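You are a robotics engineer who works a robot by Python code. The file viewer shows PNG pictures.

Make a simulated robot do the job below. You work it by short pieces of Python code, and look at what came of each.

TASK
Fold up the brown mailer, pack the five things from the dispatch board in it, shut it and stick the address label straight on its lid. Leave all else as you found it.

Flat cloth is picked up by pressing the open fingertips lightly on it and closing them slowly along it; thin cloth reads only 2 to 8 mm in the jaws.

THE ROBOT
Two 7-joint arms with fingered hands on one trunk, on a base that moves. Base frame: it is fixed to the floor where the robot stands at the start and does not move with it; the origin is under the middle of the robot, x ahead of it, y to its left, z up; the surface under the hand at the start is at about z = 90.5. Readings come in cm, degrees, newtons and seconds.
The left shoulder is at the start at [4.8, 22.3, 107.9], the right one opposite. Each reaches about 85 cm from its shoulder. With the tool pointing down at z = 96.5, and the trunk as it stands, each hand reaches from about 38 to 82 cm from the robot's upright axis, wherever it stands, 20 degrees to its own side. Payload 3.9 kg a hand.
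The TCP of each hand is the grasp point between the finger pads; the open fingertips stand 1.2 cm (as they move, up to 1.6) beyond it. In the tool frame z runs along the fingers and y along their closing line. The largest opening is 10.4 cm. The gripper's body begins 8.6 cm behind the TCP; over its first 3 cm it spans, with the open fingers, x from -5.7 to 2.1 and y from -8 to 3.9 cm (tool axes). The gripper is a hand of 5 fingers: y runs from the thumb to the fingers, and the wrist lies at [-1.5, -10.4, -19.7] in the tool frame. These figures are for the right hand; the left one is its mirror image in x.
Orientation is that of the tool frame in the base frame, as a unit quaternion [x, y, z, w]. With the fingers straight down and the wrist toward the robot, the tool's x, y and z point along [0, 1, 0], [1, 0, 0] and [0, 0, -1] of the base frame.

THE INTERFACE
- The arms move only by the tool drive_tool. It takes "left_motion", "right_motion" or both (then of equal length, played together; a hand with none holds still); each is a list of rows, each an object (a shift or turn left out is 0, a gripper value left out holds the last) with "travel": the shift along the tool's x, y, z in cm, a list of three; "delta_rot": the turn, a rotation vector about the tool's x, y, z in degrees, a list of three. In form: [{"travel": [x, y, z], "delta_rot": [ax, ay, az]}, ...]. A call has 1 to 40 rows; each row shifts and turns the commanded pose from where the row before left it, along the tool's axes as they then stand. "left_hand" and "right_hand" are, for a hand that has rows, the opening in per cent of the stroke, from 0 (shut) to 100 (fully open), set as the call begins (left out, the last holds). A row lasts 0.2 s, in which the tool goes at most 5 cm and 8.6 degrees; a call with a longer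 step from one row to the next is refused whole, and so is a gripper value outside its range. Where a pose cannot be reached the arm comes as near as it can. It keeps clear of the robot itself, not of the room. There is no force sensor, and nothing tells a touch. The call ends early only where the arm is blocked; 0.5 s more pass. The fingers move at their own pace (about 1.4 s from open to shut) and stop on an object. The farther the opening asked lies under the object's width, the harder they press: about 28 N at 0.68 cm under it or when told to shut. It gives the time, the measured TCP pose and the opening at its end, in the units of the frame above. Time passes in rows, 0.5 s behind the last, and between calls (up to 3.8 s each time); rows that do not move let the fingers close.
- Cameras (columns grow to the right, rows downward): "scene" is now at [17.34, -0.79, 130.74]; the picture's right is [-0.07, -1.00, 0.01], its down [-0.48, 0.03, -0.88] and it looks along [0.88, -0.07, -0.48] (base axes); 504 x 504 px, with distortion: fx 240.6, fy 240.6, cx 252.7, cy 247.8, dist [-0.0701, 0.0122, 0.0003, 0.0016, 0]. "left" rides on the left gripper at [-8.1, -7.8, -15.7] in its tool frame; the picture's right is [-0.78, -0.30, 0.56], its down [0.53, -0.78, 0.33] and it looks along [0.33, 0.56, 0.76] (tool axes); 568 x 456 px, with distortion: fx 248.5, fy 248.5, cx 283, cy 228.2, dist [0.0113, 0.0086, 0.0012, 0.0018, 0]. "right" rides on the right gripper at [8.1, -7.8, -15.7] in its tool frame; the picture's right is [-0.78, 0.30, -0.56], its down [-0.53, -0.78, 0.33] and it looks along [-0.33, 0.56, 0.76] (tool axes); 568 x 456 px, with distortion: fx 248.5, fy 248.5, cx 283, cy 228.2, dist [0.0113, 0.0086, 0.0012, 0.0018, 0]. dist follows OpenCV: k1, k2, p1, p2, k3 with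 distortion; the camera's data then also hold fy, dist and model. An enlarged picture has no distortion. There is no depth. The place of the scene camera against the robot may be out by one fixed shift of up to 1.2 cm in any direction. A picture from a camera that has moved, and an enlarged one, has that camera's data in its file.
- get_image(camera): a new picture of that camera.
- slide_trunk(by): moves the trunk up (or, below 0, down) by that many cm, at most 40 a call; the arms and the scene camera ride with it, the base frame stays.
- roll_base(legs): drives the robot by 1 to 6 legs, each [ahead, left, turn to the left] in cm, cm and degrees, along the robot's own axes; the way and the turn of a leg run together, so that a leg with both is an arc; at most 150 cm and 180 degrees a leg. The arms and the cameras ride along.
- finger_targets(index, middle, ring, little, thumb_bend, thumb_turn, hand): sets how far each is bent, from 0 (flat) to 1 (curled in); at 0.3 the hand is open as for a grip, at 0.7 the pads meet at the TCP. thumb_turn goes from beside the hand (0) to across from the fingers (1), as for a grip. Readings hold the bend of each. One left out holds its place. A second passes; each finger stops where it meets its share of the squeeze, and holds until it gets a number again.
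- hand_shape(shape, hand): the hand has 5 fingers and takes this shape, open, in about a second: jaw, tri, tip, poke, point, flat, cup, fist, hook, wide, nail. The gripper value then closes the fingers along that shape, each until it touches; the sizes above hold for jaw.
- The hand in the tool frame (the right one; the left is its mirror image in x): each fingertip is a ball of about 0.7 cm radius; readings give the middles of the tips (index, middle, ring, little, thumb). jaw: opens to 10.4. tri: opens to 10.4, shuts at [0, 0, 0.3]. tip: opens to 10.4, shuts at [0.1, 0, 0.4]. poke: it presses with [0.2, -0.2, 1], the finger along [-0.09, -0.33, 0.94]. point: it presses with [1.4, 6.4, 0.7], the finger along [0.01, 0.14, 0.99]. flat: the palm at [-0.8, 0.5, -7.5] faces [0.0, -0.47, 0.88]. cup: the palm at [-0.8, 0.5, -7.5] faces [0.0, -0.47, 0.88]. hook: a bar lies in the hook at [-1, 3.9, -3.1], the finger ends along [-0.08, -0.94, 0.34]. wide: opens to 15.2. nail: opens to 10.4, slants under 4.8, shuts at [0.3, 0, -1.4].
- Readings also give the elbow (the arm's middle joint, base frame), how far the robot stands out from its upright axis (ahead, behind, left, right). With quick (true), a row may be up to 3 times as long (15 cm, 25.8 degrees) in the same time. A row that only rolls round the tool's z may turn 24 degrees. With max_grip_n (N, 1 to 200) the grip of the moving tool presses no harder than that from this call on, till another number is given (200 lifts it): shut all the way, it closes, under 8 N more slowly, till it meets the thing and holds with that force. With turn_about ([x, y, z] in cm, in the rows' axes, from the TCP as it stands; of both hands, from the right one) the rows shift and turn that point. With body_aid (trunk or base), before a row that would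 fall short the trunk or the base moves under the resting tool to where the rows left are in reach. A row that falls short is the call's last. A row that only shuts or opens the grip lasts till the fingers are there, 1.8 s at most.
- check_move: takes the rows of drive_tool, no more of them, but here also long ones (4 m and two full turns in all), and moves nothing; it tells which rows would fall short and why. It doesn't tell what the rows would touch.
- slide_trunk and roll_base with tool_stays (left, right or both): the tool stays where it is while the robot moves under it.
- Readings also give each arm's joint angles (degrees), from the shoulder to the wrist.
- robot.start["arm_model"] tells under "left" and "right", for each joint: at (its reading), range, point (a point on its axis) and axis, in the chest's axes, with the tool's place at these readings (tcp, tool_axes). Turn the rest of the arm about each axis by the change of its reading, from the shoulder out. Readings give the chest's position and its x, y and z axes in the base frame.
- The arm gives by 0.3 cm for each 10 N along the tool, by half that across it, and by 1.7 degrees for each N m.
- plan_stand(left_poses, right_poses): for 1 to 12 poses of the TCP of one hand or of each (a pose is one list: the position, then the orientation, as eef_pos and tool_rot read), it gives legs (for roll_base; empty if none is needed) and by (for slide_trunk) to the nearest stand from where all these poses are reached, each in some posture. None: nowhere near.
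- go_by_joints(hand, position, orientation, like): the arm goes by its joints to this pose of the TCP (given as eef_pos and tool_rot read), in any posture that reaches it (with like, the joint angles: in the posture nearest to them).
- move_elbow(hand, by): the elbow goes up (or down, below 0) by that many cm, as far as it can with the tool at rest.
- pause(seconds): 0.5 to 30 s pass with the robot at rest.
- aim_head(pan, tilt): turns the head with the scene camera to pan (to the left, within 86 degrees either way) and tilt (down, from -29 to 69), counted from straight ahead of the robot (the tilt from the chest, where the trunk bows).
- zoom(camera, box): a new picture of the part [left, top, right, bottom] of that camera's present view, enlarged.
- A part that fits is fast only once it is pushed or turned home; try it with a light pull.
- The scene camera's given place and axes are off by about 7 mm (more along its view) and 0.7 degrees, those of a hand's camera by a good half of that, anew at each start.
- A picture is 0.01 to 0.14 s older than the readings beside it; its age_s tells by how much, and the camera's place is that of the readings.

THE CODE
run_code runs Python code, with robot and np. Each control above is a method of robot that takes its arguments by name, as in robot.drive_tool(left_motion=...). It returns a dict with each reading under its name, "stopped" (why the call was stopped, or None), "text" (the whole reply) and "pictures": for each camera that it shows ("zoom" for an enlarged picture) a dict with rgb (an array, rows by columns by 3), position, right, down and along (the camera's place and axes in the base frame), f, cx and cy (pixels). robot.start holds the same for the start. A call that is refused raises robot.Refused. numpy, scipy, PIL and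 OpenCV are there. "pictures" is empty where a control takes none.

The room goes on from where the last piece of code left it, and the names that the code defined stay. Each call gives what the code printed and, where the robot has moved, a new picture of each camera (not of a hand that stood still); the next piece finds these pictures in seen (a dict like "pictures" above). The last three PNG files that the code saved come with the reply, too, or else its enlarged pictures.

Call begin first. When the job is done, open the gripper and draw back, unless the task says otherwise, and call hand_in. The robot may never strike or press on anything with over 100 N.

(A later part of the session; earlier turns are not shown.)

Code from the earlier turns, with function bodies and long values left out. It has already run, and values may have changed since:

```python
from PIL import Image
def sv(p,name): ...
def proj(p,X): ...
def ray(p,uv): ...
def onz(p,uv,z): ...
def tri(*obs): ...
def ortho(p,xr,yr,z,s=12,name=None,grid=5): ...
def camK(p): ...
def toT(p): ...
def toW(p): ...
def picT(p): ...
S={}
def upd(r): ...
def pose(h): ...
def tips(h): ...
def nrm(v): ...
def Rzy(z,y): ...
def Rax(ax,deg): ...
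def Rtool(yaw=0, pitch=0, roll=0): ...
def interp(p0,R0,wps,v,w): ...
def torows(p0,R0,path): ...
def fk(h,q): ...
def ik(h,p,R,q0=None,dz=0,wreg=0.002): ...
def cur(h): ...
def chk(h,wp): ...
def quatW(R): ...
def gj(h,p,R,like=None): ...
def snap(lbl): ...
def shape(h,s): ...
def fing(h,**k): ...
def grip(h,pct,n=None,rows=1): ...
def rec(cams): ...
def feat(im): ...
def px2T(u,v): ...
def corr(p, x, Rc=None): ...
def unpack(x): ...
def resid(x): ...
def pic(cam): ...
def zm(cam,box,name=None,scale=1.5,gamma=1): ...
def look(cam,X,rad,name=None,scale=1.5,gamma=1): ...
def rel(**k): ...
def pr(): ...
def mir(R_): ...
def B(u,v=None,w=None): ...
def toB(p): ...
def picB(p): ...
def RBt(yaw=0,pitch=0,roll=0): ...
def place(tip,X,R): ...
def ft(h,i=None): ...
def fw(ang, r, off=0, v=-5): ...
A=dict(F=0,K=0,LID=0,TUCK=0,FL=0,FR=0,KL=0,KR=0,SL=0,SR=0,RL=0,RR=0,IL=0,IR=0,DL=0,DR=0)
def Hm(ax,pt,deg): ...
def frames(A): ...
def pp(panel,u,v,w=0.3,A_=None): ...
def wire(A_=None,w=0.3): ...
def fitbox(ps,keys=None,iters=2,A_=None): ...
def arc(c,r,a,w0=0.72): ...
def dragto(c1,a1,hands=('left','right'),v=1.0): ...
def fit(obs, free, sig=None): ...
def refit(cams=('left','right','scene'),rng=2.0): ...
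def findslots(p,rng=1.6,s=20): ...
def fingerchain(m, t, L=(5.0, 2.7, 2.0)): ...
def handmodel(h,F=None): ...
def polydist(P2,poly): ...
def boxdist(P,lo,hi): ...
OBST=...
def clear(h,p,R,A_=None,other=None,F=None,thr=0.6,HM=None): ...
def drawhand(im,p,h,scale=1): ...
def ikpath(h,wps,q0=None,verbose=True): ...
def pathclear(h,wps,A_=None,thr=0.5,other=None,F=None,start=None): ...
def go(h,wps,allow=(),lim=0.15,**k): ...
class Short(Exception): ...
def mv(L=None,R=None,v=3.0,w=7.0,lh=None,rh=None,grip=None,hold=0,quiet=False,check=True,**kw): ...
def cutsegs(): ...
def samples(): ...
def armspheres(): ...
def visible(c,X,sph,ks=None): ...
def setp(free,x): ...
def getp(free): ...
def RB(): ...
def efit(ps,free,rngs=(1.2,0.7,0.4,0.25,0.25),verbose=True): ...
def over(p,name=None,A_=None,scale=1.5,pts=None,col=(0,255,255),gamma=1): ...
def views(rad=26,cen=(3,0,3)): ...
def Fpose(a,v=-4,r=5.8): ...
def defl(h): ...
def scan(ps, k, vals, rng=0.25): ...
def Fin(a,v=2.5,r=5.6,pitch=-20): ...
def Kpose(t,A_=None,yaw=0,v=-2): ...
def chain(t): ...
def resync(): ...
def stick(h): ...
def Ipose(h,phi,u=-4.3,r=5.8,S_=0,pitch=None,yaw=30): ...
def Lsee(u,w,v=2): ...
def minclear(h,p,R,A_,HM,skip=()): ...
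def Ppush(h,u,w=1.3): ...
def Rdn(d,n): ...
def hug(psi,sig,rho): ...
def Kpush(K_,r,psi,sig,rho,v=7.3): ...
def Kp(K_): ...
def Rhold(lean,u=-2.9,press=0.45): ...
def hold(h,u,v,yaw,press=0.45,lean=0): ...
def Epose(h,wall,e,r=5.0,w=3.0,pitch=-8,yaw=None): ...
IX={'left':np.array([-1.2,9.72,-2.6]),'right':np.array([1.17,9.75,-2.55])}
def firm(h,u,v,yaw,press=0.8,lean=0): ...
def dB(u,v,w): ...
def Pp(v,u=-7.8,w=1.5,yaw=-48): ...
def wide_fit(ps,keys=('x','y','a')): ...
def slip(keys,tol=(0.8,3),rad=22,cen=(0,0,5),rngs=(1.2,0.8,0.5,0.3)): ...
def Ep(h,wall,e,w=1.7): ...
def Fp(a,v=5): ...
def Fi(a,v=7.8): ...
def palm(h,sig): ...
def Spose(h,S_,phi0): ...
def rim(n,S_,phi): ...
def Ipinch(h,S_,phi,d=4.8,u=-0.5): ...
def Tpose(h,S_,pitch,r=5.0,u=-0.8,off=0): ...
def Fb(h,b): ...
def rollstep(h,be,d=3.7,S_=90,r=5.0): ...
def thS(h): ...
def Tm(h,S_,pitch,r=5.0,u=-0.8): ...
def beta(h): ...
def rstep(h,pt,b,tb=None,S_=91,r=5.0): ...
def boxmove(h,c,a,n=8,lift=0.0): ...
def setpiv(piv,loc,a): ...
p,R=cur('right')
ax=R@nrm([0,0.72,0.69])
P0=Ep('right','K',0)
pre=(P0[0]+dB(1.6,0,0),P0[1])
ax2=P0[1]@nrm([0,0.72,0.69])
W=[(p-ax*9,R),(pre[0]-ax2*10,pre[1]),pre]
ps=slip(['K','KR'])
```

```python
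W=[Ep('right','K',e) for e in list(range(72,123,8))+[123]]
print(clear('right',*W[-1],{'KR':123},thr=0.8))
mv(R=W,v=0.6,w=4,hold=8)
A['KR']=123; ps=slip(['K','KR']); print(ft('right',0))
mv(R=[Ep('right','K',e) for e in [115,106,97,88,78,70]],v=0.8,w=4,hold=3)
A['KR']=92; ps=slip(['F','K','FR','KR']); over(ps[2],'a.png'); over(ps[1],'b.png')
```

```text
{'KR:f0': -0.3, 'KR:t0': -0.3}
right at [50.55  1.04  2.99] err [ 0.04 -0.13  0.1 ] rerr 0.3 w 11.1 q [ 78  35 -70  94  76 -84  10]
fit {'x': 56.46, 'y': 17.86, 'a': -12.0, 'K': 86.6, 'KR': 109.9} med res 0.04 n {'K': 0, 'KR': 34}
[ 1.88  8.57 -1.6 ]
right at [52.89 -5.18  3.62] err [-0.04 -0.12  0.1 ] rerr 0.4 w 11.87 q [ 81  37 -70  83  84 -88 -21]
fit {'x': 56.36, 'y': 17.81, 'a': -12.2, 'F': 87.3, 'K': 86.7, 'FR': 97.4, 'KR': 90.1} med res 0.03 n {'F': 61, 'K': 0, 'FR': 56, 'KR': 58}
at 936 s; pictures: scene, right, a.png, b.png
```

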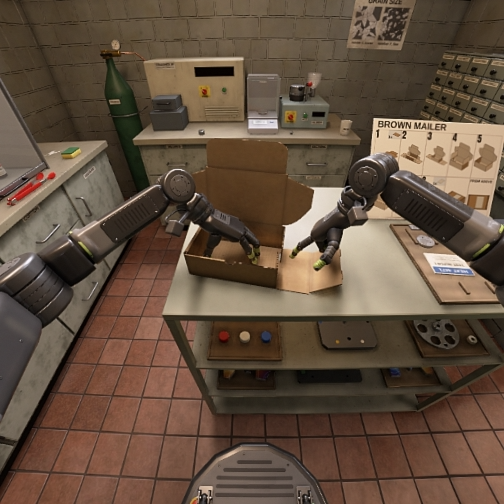

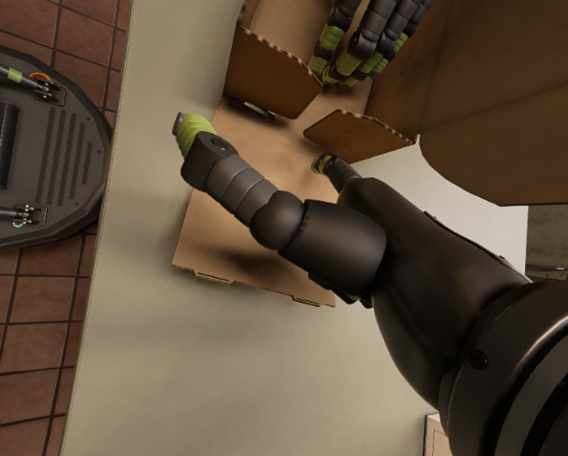

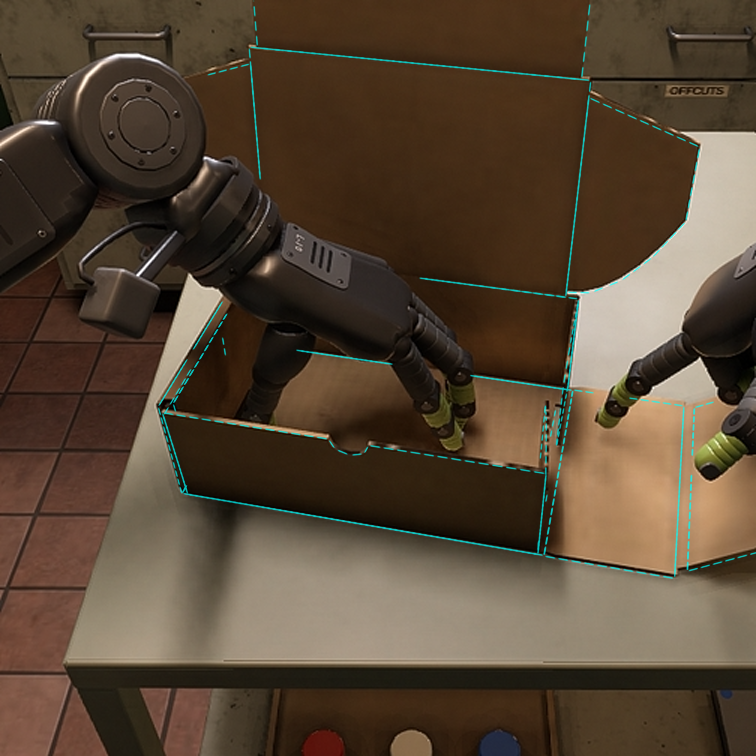

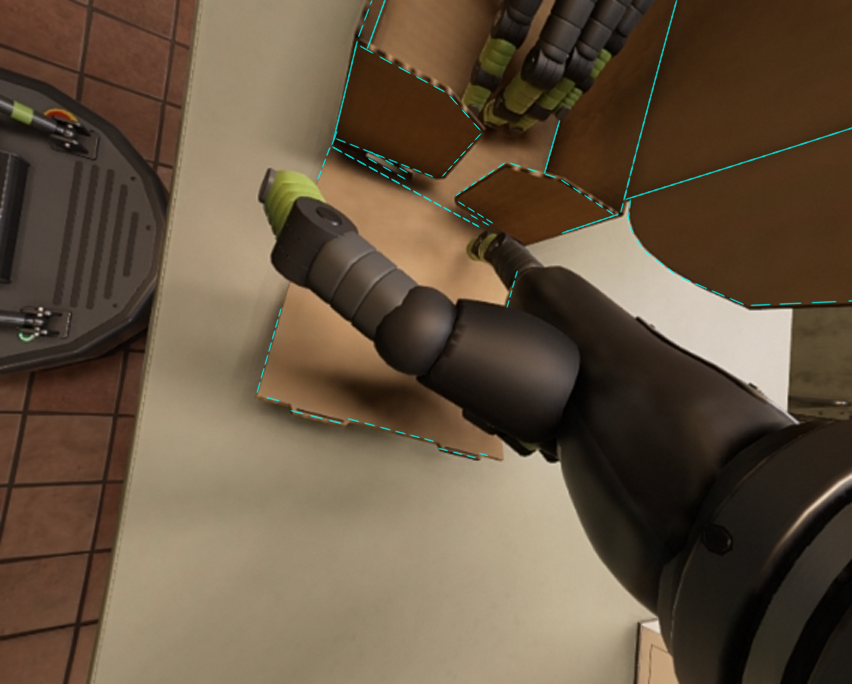

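```python
fing('right',index=0.0); upd(robot.pause(seconds=0.5))
p,R=cur('right'); ax=R@nrm([0,0.72,0.69])
Rn=RBt(90,-32)
def En(e,w=4.6,r=5.0): return place(IX['right'],pp('FR',-6.9-w,-(10.5+r),1.05,{'FR':e}),Rn)
P0=En(110); W=[(p-ax*8,R),(P0[0]+[0,0,6],Rn),P0]
print(pathclear('right',W,thr=0.8)); ikpath('right',W+[En(86)])
for e in [100,97,92,86]: print(e,clear('right',*En(e),{'FR':e}))
```

```text
{}
right ik worst 0.0 qmin [  87.   23.  -74.   76.   85. -104.  -26.] qmax [ 94.  40. -66.  84.  89. -95. -22.]
100 {'FR:f0': 0.5, 'FR:t0': -0.1}
97 {'FR:f0': 0.5, 'FR:t0': -0.1}
92 {'FR:f0': 0.5, 'FR:t0': -0.1}
86 {'FR:f0': 0.6, 'FR:t0': -0.1}
at 939 s; pictures: scene
```

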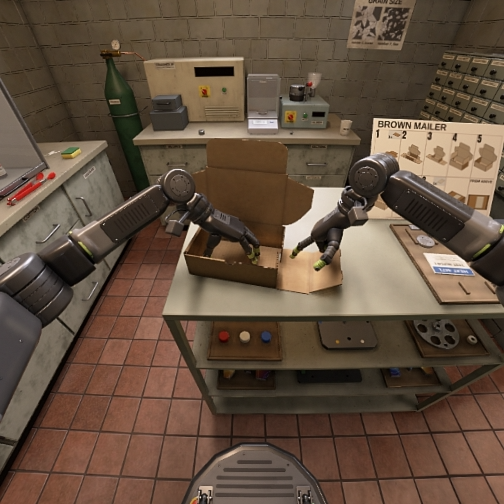

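```python
go('right',W,v=2.5); mv(R=[En(97),En(86)],v=0.5,hold=3); mv(R=[En(104),(En(104)[0]+[0,0,7],Rn)],v=1.5)
A['FR']=92; ps=slip(['F','K','FR','KR']); over(ps[1],'b.png')
```

```text
right at [51.09  0.87  8.06] err [-0.03 -0.1   0.03] rerr 0.1 w 11.87 q [ 90  25 -76  80  88 -97 -23]
right at [51.44 -1.    7.94] err [ 0.1   0.13 -0.12] rerr 0.1 w 11.9 q [ 90  28 -77  81  88 -97 -26]
right at [51.19  0.41 14.96] err [-0.07 -0.05 -0.08] rerr 0.1 w 11.9 q [  96   24  -74   77   91 -104  -24]
fit {'x': 56.37, 'y': 17.85, 'a': -11.9, 'F': 87.6, 'K': 87.0, 'FR': 89.9, 'KR': 90.2} med res 0.04 n {'F': 87, 'K': 0, 'FR': 44, 'KR': 39}
at 948 s; pictures: scene, right, b.png
```

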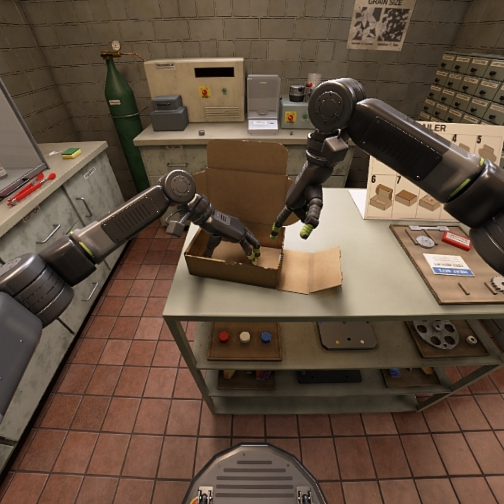

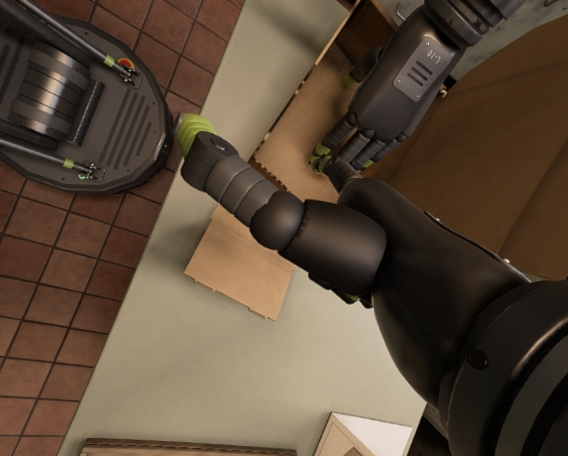

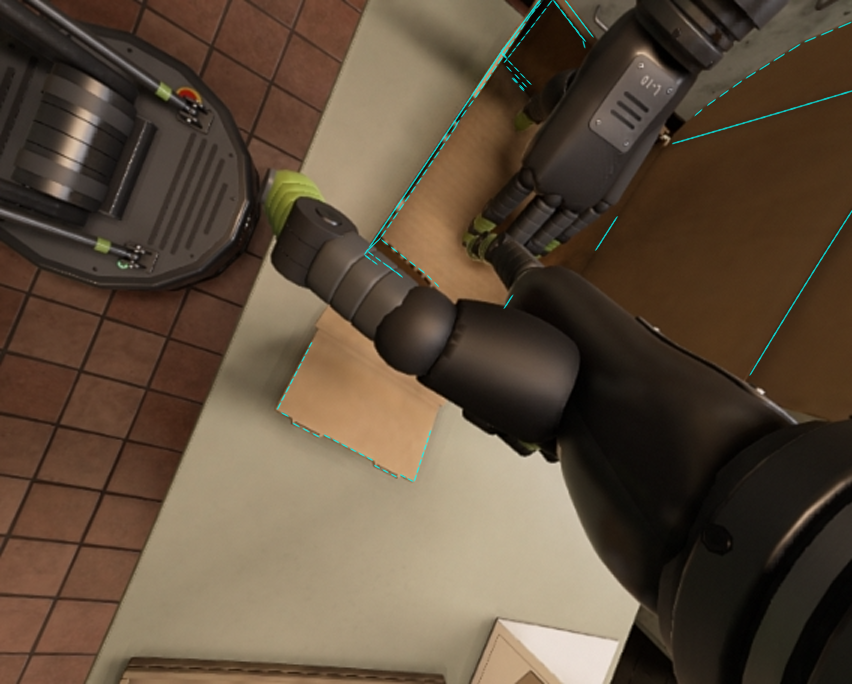

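```python
p,R=cur('right'); go('right',[(B(-1,-30,14),RBt(90,10))],v=3)
shape('right','flat'); upd(robot.pause(seconds=2)); print(ft('right'))
A.update(RR=33,IR=2); ps=views(); efit(ps,['SR','RR'],rngs=(0.6,0.3,0.25))
P0,_=Spose('right',0,35); pre=(P0[0]+dB(0,-7,0.3),P0[1])
W=[(pre[0]+[0,0,5],pre[1]),pre]; print(pathclear('right',W+[(P0[0]+dB(0,-1,0),P0[1])],thr=1)); ikpath('right',W+[Spose('right',s_,37)[0] for s_ in [3,10,17,25,35,45]]);
```

```text
right at [ 49.09 -11.43  13.89] err [-0.09 -0.13 -0.18] rerr 0.2 w 11.9 q [ 75  58 -52  89 115 -81 -48]
[[ 1.16  9.6  -2.51]
 [-1.06 10.33 -1.58]
 [-3.2   9.78 -2.46]
 [-5.56  7.29 -3.3 ]
 [ 4.11  5.57 -4.72]]
fit {'SR': 1.6, 'RR': 30.2} med res 0.05 n {'SR': 43, 'RR': 0}
{'table:t4': 0.6, 'table:th': 0.6, 'tray:palm': 0.5, 'tray:th': 0.2, 'tray:wrist': -0.1, 'IR:f0': 0.6, 'IR:f2': 0.7, 'IR:t0': 0.6, 'IR:t1': 0.8, 'IR:t2': 0.7}
right ik worst 0.0 qmin [ 42.  53. -49.  71. 128. -75. -92.] qmax [ 48.  64. -43.  84. 137. -60. -76.]
at 956 s; pictures: scene, right, 1418_zoom.png
```

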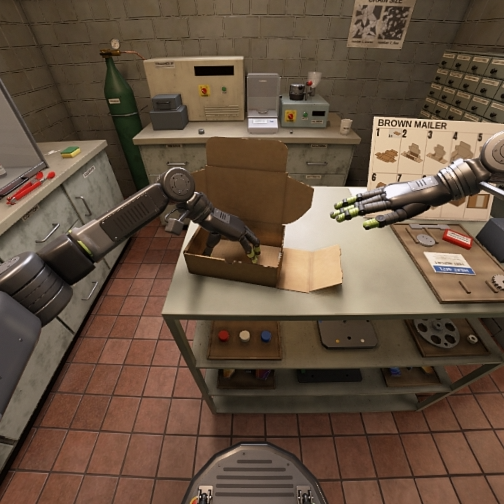

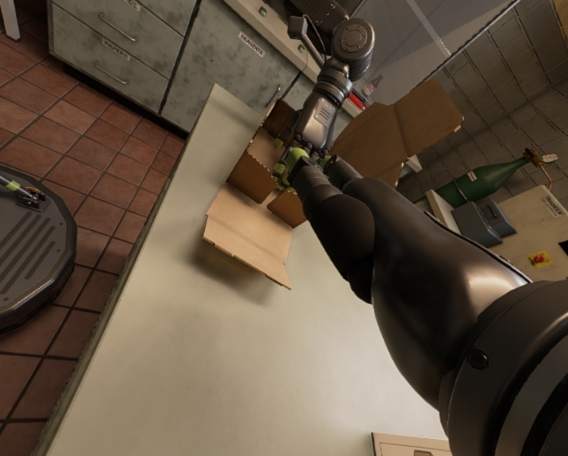

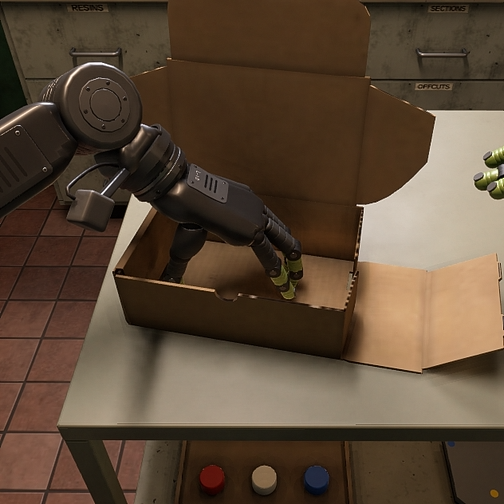

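```python
print(OBST)
def Fm(v,w,sig=21): return place(ft('right',1),B(0,-v,w),palm('right',sig))
W=[Fm(26.6,8),Fm(26.6,2.1)]; W2=[Fm(23.2,2.1),Fm(22.2,2.8),Fm(21.3,4.0),Fm(20.2,5.0,19),Fm(19.0,5.5,17),Fm(17.6,5.3,16),Fm(16.4,4.7,15)]
print(pathclear('right',W,thr=1.5)); print({k:v for k,v in pathclear('right',W+W2,thr=1.5).items() if not k.startswith(('IR','RR','SR'))}); ikpath('right',W+W2)
go('right',W,v=2.5); print(toB(tips('right')).round(1)); over(look('scene',B(0,-20,3),10),'a.png')
```

```text
{'table': ([40.3, -68.3, -3], [95.5, 33.7, 0.07]), 'tray': ([42.3, -49.5, 0], [72, -27.3, 1.6]), 'card': ([75, -62.5, 0], [95, -21.5, 28]), 'disp': ([54, -66.5, 0], [72, -51.5, 8])}
{'IR:t1': 1.3, 'table:t1': 1.4}
{'table:t1': 1.4}
right ik worst 0.0 qmin [ 47.  54. -50.  78. 126. -72. -83.] qmax [ 52.  65. -48.  85. 130. -60. -75.]
right at [ 48.02 -16.78  -3.2 ] err [ 0.04 -0.11  0.09] rerr 0.2 w 9.62 q [ 48  62 -50  78 131 -69 -84]
[[ -2.1 -27.7   2.8]
 [  0.1 -26.7   2.2]
 [  2.2 -27.6   2.8]
 [  4.6 -30.2   2.6]
 [ -5.1 -32.3   3.2]]
at 961 s; pictures: scene, right, a.png
```

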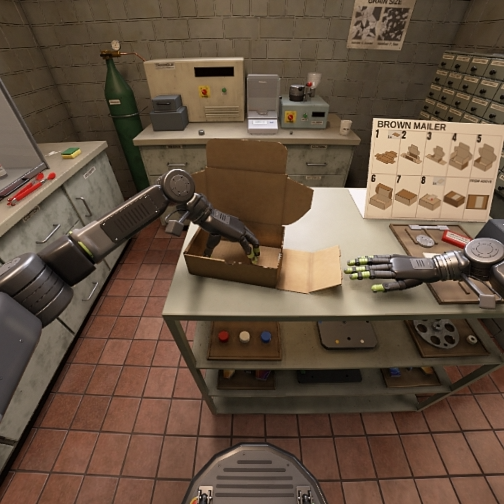

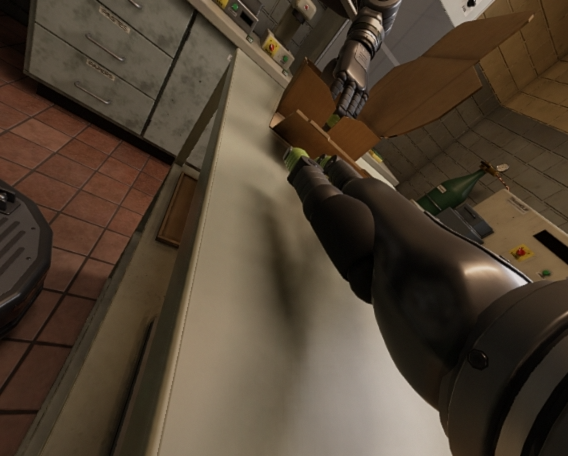

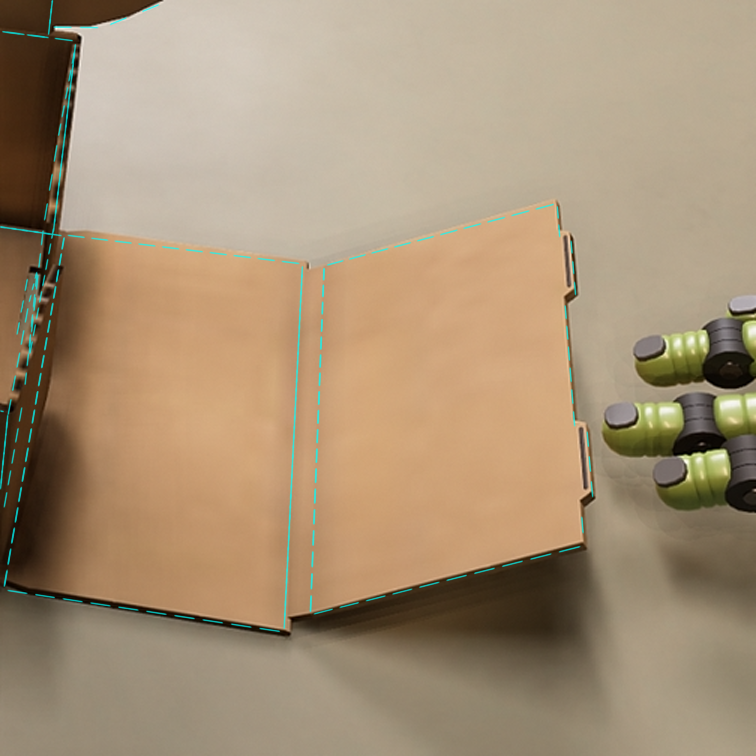

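```python
mv(R=[Fm(26,1.7),Fm(23.2,1.8)]+W2[1:],v=0.8,w=4,hold=10)
A.update(rim('R',7,116)); ps=views(); over(ps[2],'a.png')
p,R=cur('right'); mv(R=[(p+dB(0,-0.8,1.2),R),(p+dB(0,-2.0,2.0),R),(p+dB(0,-6,2.2),R)],v=0.7,hold=3)
A.update(rim('R',3,82)); ps=views(); efit(ps,['x','y','a','SR','RR'],rngs=(1.2,0.8,0.5,0.3)); over(look('scene',B(0,-16,3),10),'b.png')
```

```text
right at [50.18 -6.14 -1.29] err [-0.03 -0.06  0.3 ] rerr 0.4 w 9.62 q [ 49  54 -50  84 128 -59 -76]
right at [ 48.92 -12.03   0.83] err [-0.05 -0.07  0.22] rerr 0.3 w 9.62 q [ 49  60 -48  83 133 -66 -79]
fit {'x': 56.41, 'y': 17.79, 'a': -12.1, 'SR': 2.7, 'RR': 70.9} med res 0.04 n {'SR': 40, 'RR': 0}
at 973 s; pictures: scene, right, a.png, b.png
```

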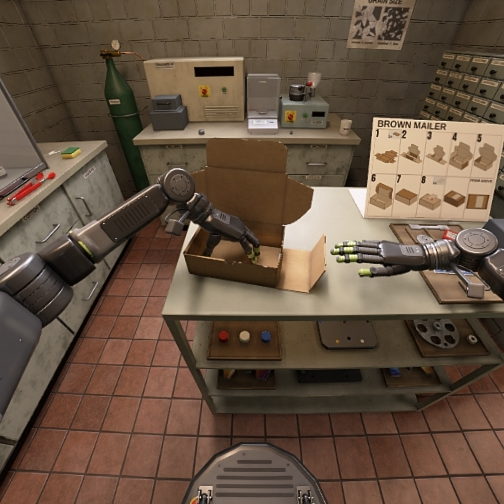

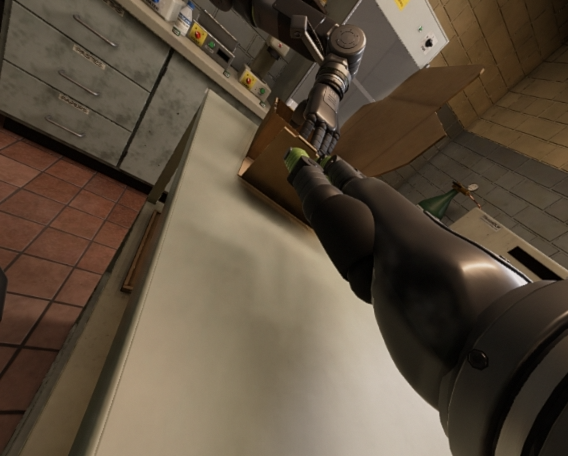

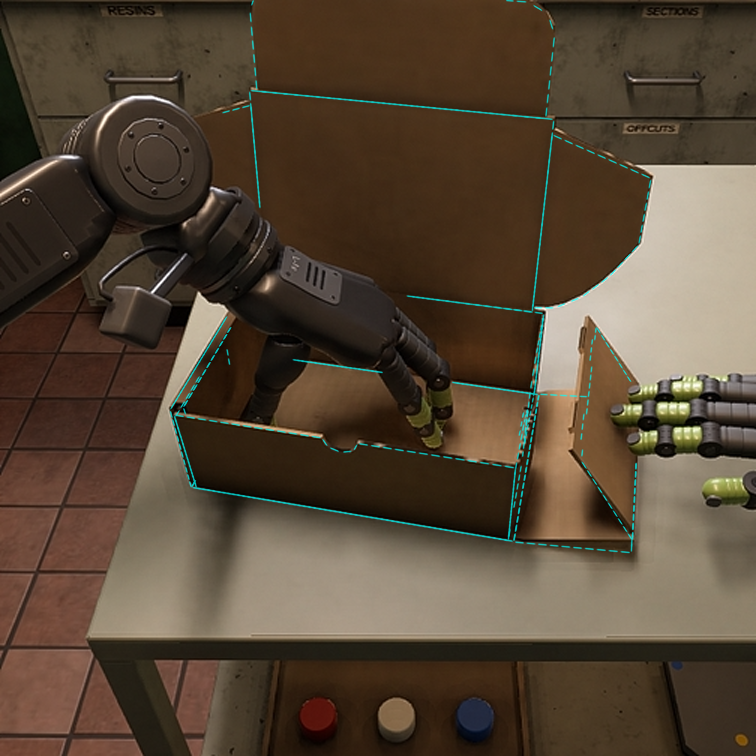

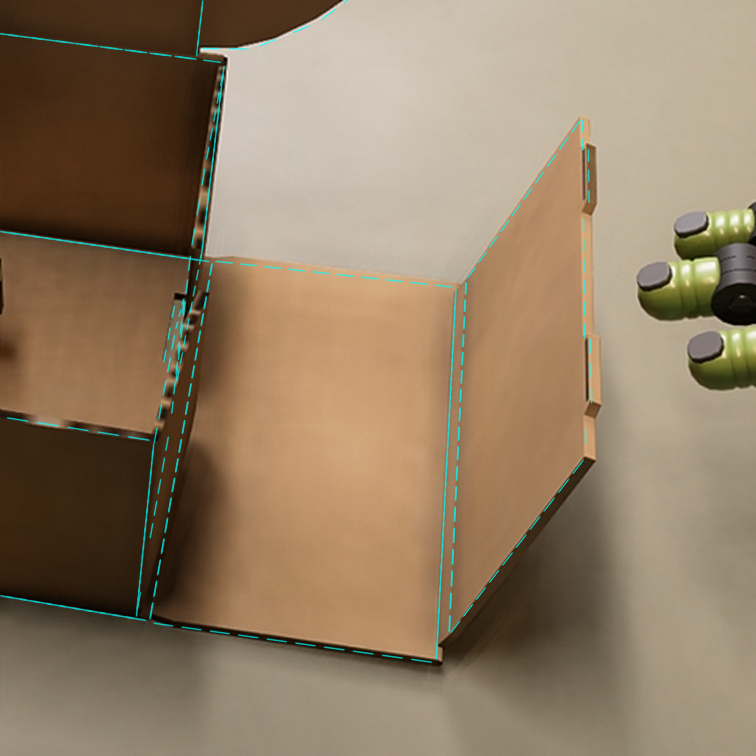

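```python
p,R=cur('right'); mv(R=[(p+dB(0,-3,10),R)],quiet=True)
p,R=cur('left'); mv(L=[(p+[0,0,2],R)],v=1.5,quiet=True); grip('left',72); upd(robot.pause(seconds=0.5))
Lh=firm('left',-1,3.2,-78,0.75); print(clear('left',*Lh,thr=1.0))
mv(L=[(Lh[0]+[0,0,2],Lh[1]),Lh],v=1.2); print(toB(tips('left')).round(1))
shape('right','jaw'); grip('right',45); upd(robot.pause(seconds=1.5)); print(ft('right'))
ps=slip(['SR','RR'])
P0,_=Ipinch('right',A['SR'],A['RR'],d=4.5); P0=(P0[0]+dB(0,0.15,0),P0[1])
path=[Ipinch('right',s_,ph,d=4.5)[0] for s_,ph in [(10,72),(20,73),(30,73),(40,73),(50,71),(58,68),(64,64),(70,60)]]
up=(P0[0]-P0[1][:,2]*8,P0[1]); ikpath('right',[up,P0]+path); print(clear('right',*path[-1],rim('R',70,60)))
go('right',[(up[0]+[0,0,2],up[1]),up],v=3); go('right',[P0],v=2)
Image.fromarray(look('scene',B(0,-16,6),11)['rgb']).save('a.png')
```

```text
{'BASE:f1': 1.0, 'BASE:t0': -0.7, 'BASE:t1': -0.7, 'BASE:t2': -0.4, 'BASE:t4': -0.8, 'BASE:th': 1.0, 'FL:t4': 0.8, 'FL:th': 0.8, 'IL:t4': 0.5, 'IL:th': 0.5, 'table:t0': -0.4, 'table:t1': -0.4, 'table:t2': -0.1, 'table:t4': -0.5}
left at [56.38 20.94  1.43] err [-0.03 -0.14  0.78] rerr 0.5 w 7.52 q [ 77  26 -68  67 101 -74 -55]
[[-0.4 -1.4  1. ]
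 [ 1.2 -1.   1. ]
 [ 2.9 -0.8  1.4]
 [ 4.3 -0.5  2.9]
 [-1.6  7.6  0.9]]
[[ 0.56  3.01  0.39]
 [-1.11  3.08  0.43]
 [-2.74  3.03  0.01]
 [-4.26  3.3  -1.26]
 [ 0.   -3.11  0.21]]
fit {'x': 56.35, 'y': 17.74, 'a': -12.0, 'SR': 3.0, 'RR': 70.7} med res 0.05 n {'SR': 41, 'RR': 0}
right ik worst 0.0 qmin [  67.    5.  -84.   56.   89. -101.  -49.] qmax [ 98.  50. -56.  89. 114. -63. -26.]
{'HAND:f1-palm': 2.3}
right at [51.26 -3.3  13.54] err [-0.11  0.03  0.27] rerr 0.1 w 4.67 q [ 74  50 -55  90 114 -71 -44]
right at [51.67 -1.07  5.77] err [-0.17  0.07  0.18] rerr 0.2 w 4.67 q [ 67  49 -58  90 111 -63 -49]
at 988 s; pictures: scene, right, left, a.png
```

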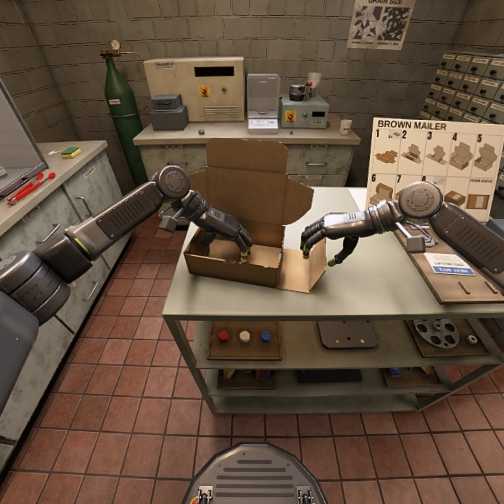

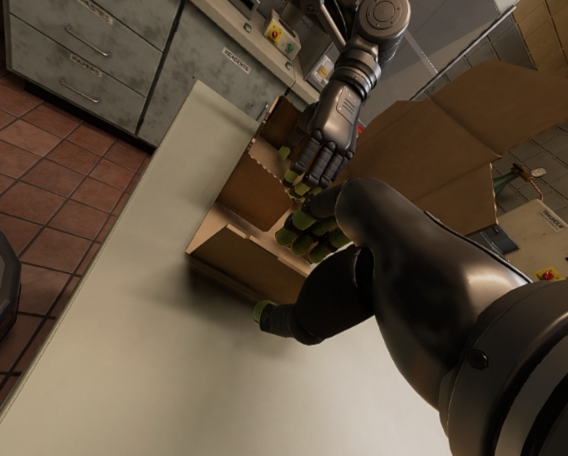

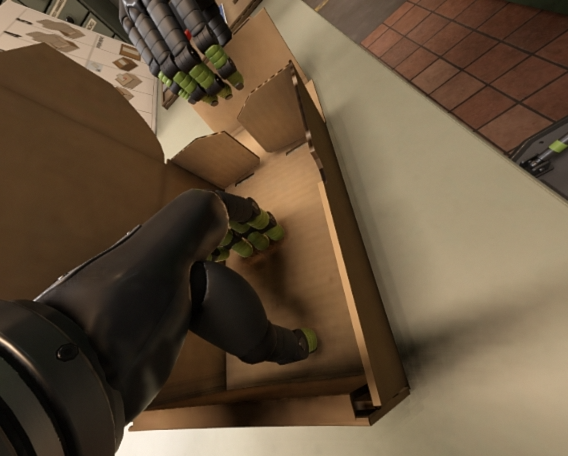

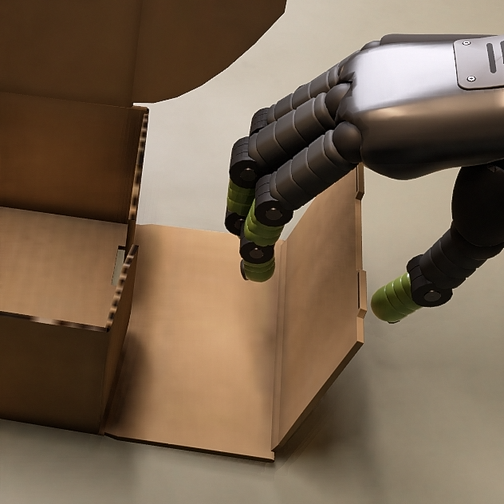

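```python
grip('right',0,12,rows=1); upd(robot.pause(seconds=0.5)); print(S['right_width'],defl('right'))
mv(R=path,v=0.7,w=4,hold=15)
A.update(rim('R',70,60)); ps=slip(['SR','RR']); over(look('scene',B(0,-10,6),14),'a.png')
mv(R=[Ipinch('right',s_,ph,d=4.5)[0] for s_,ph in [(60,65),(52,68),(45,70)]],v=0.7,w=4)
grip('right',55); upd(robot.pause(seconds=0.5))
A.update(rim('R',44,68)); ps=slip(['SR','RR']); over(look('scene',B(0,-10,6),14),'b.png')
```

```text
0.0 (array([0.1, 0. , 0.2]), array([-0.12,  0.05,  0.17]))
right at [53.77  8.16 11.09] err [-0.01  0.09  0.07] rerr 0.4 w 0.0 q [  98    5  -83   57   88 -102  -27]
fit {'x': 56.31, 'y': 17.75, 'a': -11.5, 'SR': 68.1, 'RR': 61.6} med res 0.06 n {'SR': 26, 'RR': 0}
right at [52.93  4.54 10.35] err [-0.16  0.19  0.29] rerr 0.2 w 0.0 q [ 94  22 -77  74  92 -92 -26]
fit {'x': 56.29, 'y': 17.78, 'a': -11.6, 'SR': 45.1, 'RR': 67.4} med res 0.05 n {'SR': 35, 'RR': 0}
at 1004 s; pictures: scene, right, a.png, b.png
```

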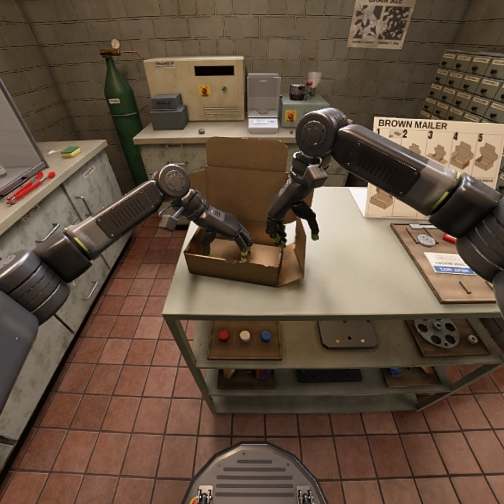

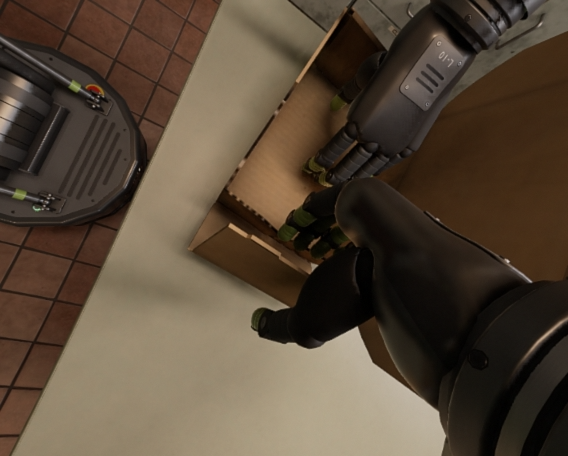

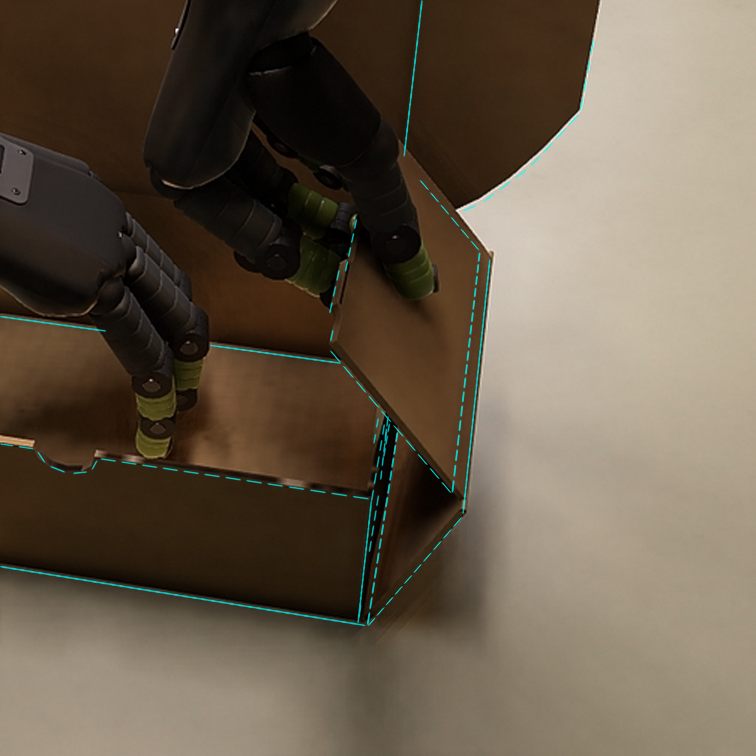

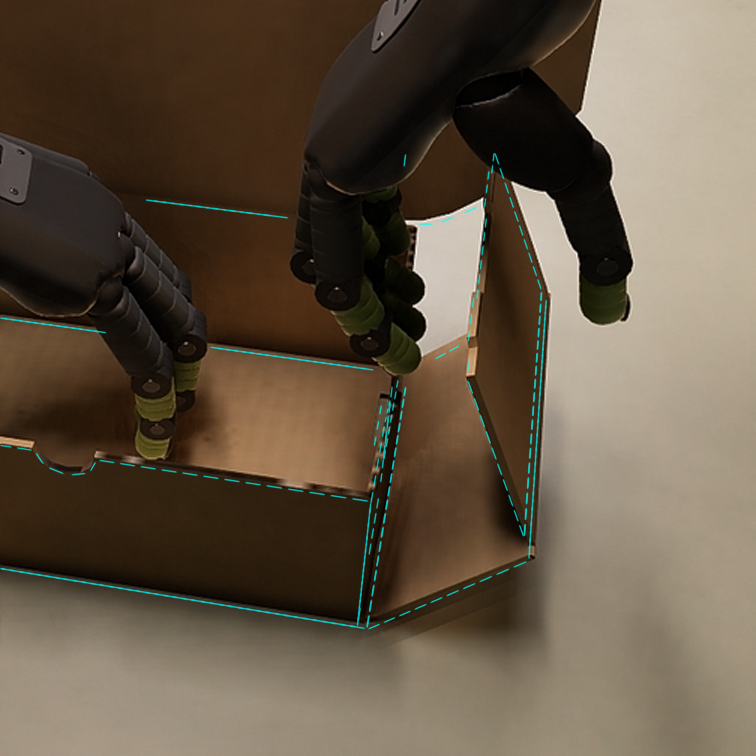

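```python
p,R=cur('right'); up=p-R[:,2]*6
go('right',[(up,R),(B(-0.5,-24,17),RBt(90,35))],v=2.5)
grip('right',100,200)
fing('right',index=.3,middle=.3,ring=.3,little=.3,thumb_bend=0.62,thumb_turn=1); fing('right',index=0,middle=0,ring=0,little=0); fing('right',thumb_bend=0.62); upd(robot.pause(seconds=1.0)); print(ft('right'))
P0=Tm('right',40,60,r=5.5); pre=(P0[0]+dB(0,-4,0),P0[1])
go('right',[(pre[0]+dB(0,-3,6),pre[1]),pre],v=3)
print(pathclear('right',[P0]))
mv(R=[P0],v=1.2,quiet=True); print(thS('right'))
for s_,pt,r in [(52,59,5.4),(62,57,5.2),(72,55,5.1),(80,54,5),(86,54,5),(89,54,5)]:
    P=Tm('right',s_,pt,r=r); mv(R=[P],v=0.5,w=3,quiet=True); print(s_,thS('right'),ft('right',4))
    if s_ in(62,80): fing('right',thumb_bend=0.62); print('   ',thS('right'),ft('right',4))
A.update(rim('R',thS('right')[0],65)); ps=slip(['SR','RR']); over(ps[2],'a.png'); over(look('left',B(0,-9,5),10),'b.png')
```

```text
right at [51.04 -5.79 17.16] err [ 0.09 -0.17  0.09] rerr 0.3 w 5.59 q [ 64  55 -43  88 130 -67 -57]
[[ 1.16  9.58 -2.47]
 [-1.02 10.63 -2.03]
 [-3.26  9.82 -2.42]
 [-5.3   7.55 -3.65]
 [ 0.14 -2.93  0.6 ]]
Traceback (most recent call last):
  File "code141", line 6, in <module>
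    go('right',[(pre[0]+dB(0,-3,6),pre[1]),pre],v=3)
    ~~^^^^^^^^^^^^^^^^^^^^^^^^^^^^^^^^^^^^^^^^^^^^^^
  File "code42", line 12, in go
    if bad: raise RuntimeError('clearance %s %s'%(h,bad))
            ^^^^^^^^^^^^^^^^^^^^^^^^^^^^^^^^^^^^^^^^^^^^^
RuntimeError: clearance right {'tray:wrist': -0.1}
at 1014 s; pictures: scene, right
```

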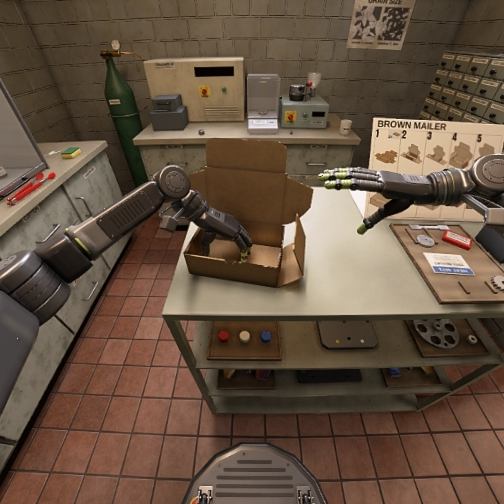

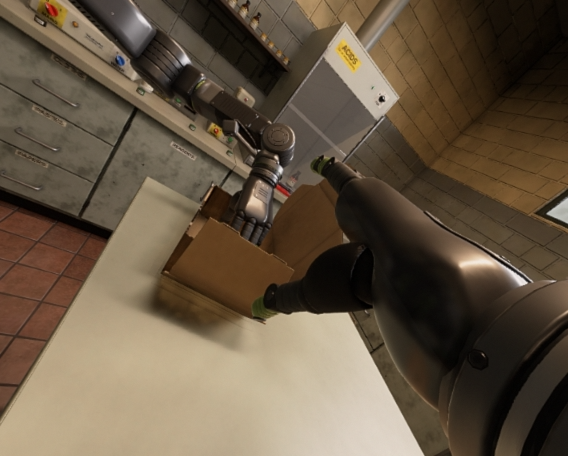

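```python
OBST['tray']=([42.3,-49.5,0],[72,-27.3,3.0])
for pt in [56,53,50]:
    P0=Tm('right',42,pt,r=5.7); pre=(P0[0]+dB(0,-2.5,0.3),P0[1])
    print(pt,pathclear('right',[(pre[0]+dB(0,-2,6),pre[1]),pre,P0],thr=2.5))
```

```text
56 {'SR:t4': 0.3, 'RR:t4': 1.1, 'IR:t4': 1.8, 'tray:wrist': 1.1, 'IR:t0': 2.1, 'IR:t2': 2.3, 'SR:th': 1.5, 'IR:t3': 0.9, 'RR:th': 1.6, 'IR:f1': 2.3, 'IR:f2': 2.3, 'IR:f3': 2.3, 'IR:th': 2.2, 'table:t4': 2.5}
53 {'SR:t4': 0.3, 'RR:t4': 1.1, 'IR:t4': 1.8, 'IR:t0': 1.9, 'IR:t2': 2.1, 'IR:t3': 0.7, 'SR:th': 1.4, 'RR:th': 1.5, 'IR:f1': 2.0, 'IR:f2': 2.1, 'IR:f0': 2.4, 'IR:f3': 1.9, 'IR:th': 2.1, 'table:t4': 2.5}
50 {'SR:t4': 0.3, 'RR:t4': 1.0, 'IR:t4': 1.7, 'IR:f1': 1.8, 'IR:t0': 1.7, 'IR:t1': 2.4, 'IR:t2': 1.9, 'IR:t3': 0.7, 'SR:th': 1.3, 'RR:th': 1.4, 'IR:f0': 2.3, 'IR:f2': 1.9, 'IR:f3': 1.5, 'IR:th': 2.0, 'table:t4': 2.5}
at 1014 s; pictures: none, as the robot has not moved
```

```python
P0=Tm('right',42,53,r=5.7); pre=(P0[0]+dB(0,-2.5,0.3),P0[1])
go('right',[(pre[0]+dB(0,-2,6),pre[1]),pre],v=2.5); print(toT(S['right_elbow']))
mv(R=[P0],v=1.2,quiet=True); print(thS('right'))
for s_,pt,r in [(53,54,5.6),(63,55,5.3),(72,55,5.1),(80,54,5),(86,54,5),(89,54,5)]:
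    P=Tm('right',s_,pt,r=r); mv(R=[P],v=0.5,w=3,quiet=True); print(s_,thS('right'),ft('right',4))
    if s_ in(63,80): fing('right',thumb_bend=0.62); print('   ',thS('right'),ft('right',4))
A.update(rim('R',thS('right')[0],65)); ps=slip(['SR','RR']); over(ps[2],'a.png'); over(look('left',B(0,-9,5),10),'b.png')
```

```text
right at [52.14  1.36  6.41] err [ 0.05 -0.01  0.07] rerr 0.1 w 11.86 q [ 43  43 -38  84 140 -57 -82]
[ 20.52 -30.15   7.3 ]
(np.float64(37.660014771379444), np.float64(5.92332609755594), array([ -0.45, -16.11,   3.03]))
53 (np.float64(43.397023365090675), np.float64(5.614886579046116), array([ -0.67, -15.57,   3.33])) [-0.02 -4.13  0.53]
63 (np.float64(56.00702910269844), np.float64(5.230507502217386), array([ -1.53, -14.55,   3.97])) [ 0.69 -4.8   0.39]
    (np.float64(48.056068450955344), np.float64(5.291448703612578), array([ -0.77, -15.08,   3.46])) [-0.08 -5.52  0.22]
72 (np.float64(68.44334967340086), np.float64(5.1926097022359095), array([ -0.47, -13.62,   4.64])) [-0.32 -5.69  0.12]
80 (np.float64(76.8678715090484), np.float64(4.743762206920939), array([ -1.4 , -12.83,   4.56])) [ 0.69 -5.91  0.21]
    (np.float64(82.87614181264765), np.float64(5.185442143508701), array([ -1.49, -12.42,   5.18])) [ 0.78 -5.36  0.28]
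86 (np.float64(87.05794736323772), np.float64(5.185249238851), array([ -0.59, -12.04,   5.28])) [-0.32 -5.2   0.33]
89 (np.float64(87.285099027071), np.float64(5.078935384126494), array([ -1.84, -12.02,   5.18])) [ 1.13 -5.18  0.27]
fit {'x': 56.31, 'y': 17.63, 'a': -11.4, 'SR': 87.4, 'RR': 66.1} med res 0.06 n {'SR': 38, 'RR': 0}
at 1028 s; pictures: scene, right, left, a.png, b.png
```

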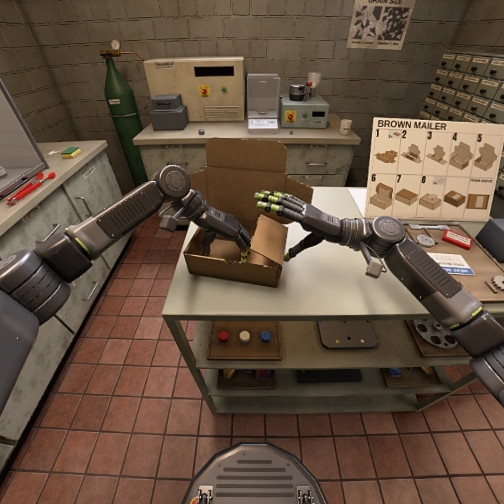

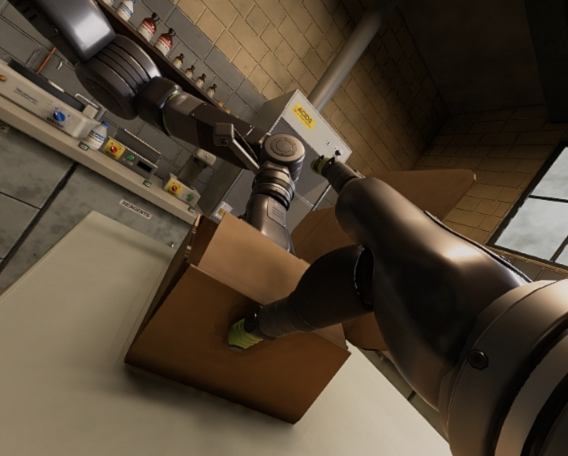

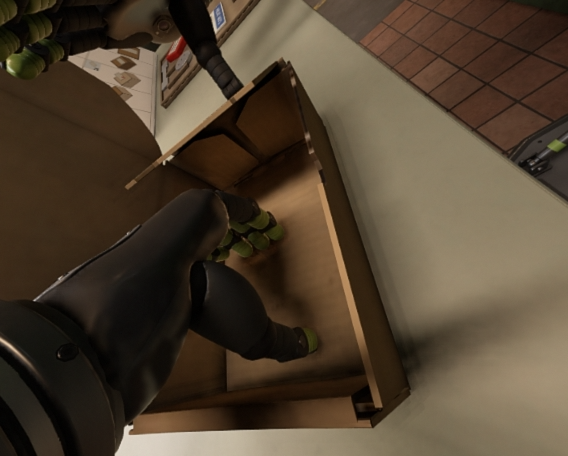

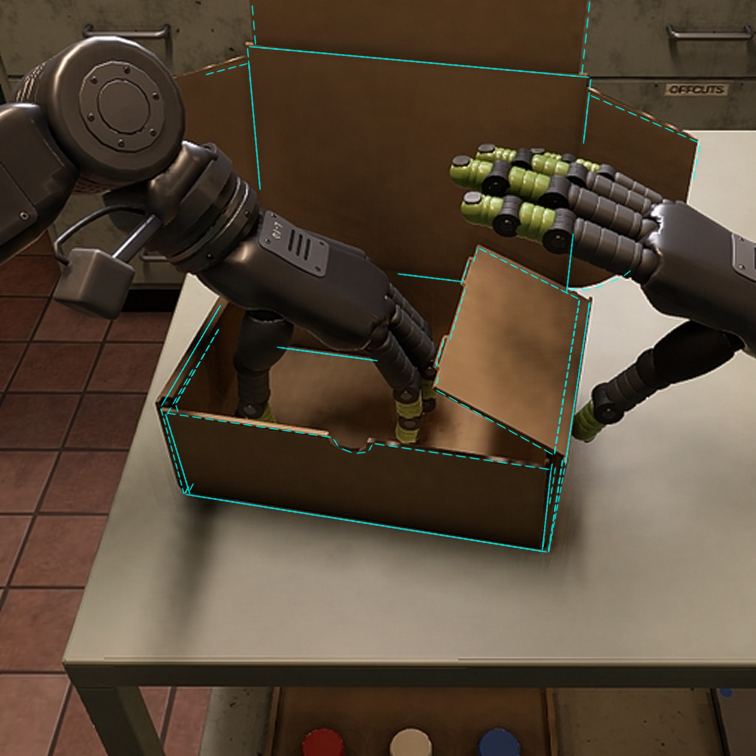

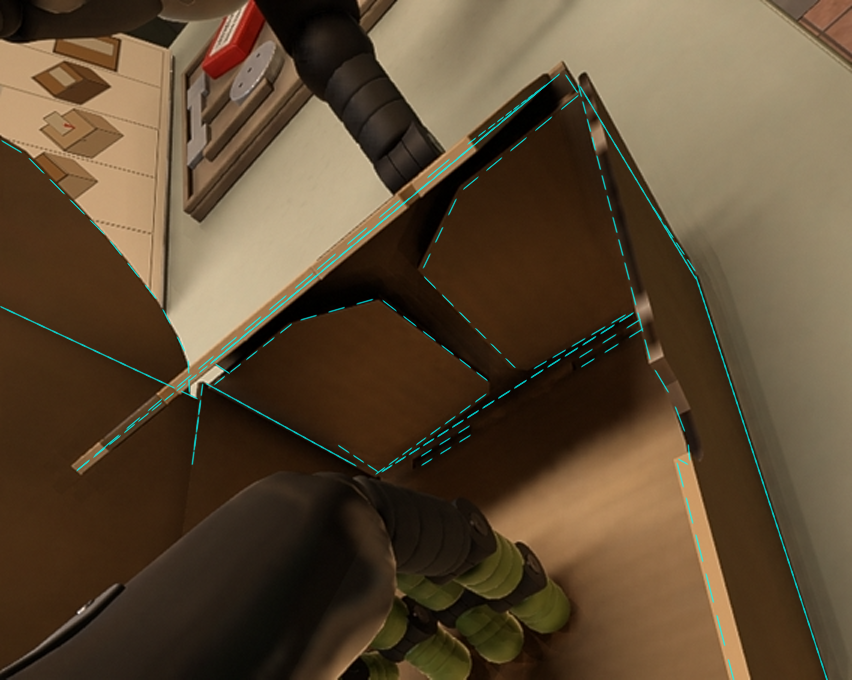

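```python
def rstep2(h,pt,dist,tb=None,S_=90,r=5.0,extra=0.0):
    k='L' if h=='left' else 'R'
    mv(**{k:[Tm(h,S_,pt,r=r)]},v=0.5,w=3,quiet=True)
    if abs(thS(h)[0]-S_)>3: mv(**{k:[Tm(h,S_,pt,r=r)]},v=0.5,w=3,quiet=True)
    b=float(np.clip(0.3+(5.85-ft(h,4)[1]-dist)/13+extra,0,0.78))
    fing(h,index=b,middle=b,ring=b,little=b)
    if tb: fing(h,thumb_bend=tb)
    print(pt,round(b,2),'S',np.round(thS(h)[:2],1),'beta',beta(h),'fy',ft(h)[:,1].round(1),'bend',S[h+'_bend'],defl(h)[1])
rstep2('right',49,11); rstep2('right',46,8.2); rstep2('right',40,6.8); rstep2('right',30,6.3)
A.update(rim('R',thS('right')[0],beta('right')[0])); ps=views(); over(ps[2],'a.png'); over(look('left',B(0,-9,5),10),'b.png')
```

```text
49 0.23 S [94.8  5.5] beta (np.float64(44.3), np.float64(8.96), array([-0.49, -4.52, 14.43])) fy [ 6.9  7.4  7.1  6.2 -4. ] bend [0.22, 0.21, 0.22, 0.23, 0.33, 1.0] [-0.   -0.17  0.  ]
46 0.38 S [93.1  8. ] beta (np.float64(52.0), np.float64(6.41), array([-0.63, -5.63, 12.03])) fy [ 5.7  4.8  4.9  4.7 -1.4] bend [0.31, 0.37, 0.38, 0.41, 0.5, 1.0] [-0.05 -0.11  0.09]
40 0.24 S [88.8  8. ] beta (np.float64(73.1), np.float64(5.95), array([-0.6 , -4.71,  9.97])) fy [6.6 7.1 7.  6.2 0.1] bend [0.25, 0.23, 0.23, 0.23, 1.0, 1.0] [-0.   -0.07  0.45]
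30 0.2 S [90.7  7.7] beta (np.float64(97.3), np.float64(5.78), array([-0.42, -4.3 ,  7.53])) fy [7.3 7.4 7.5 6.4 1.2] bend [0.19, 0.21, 0.19, 0.19, 1.0, 1.0] [ 0.22 -0.26  1.21]
at 1039 s; pictures: scene, right, a.png, b.png
```

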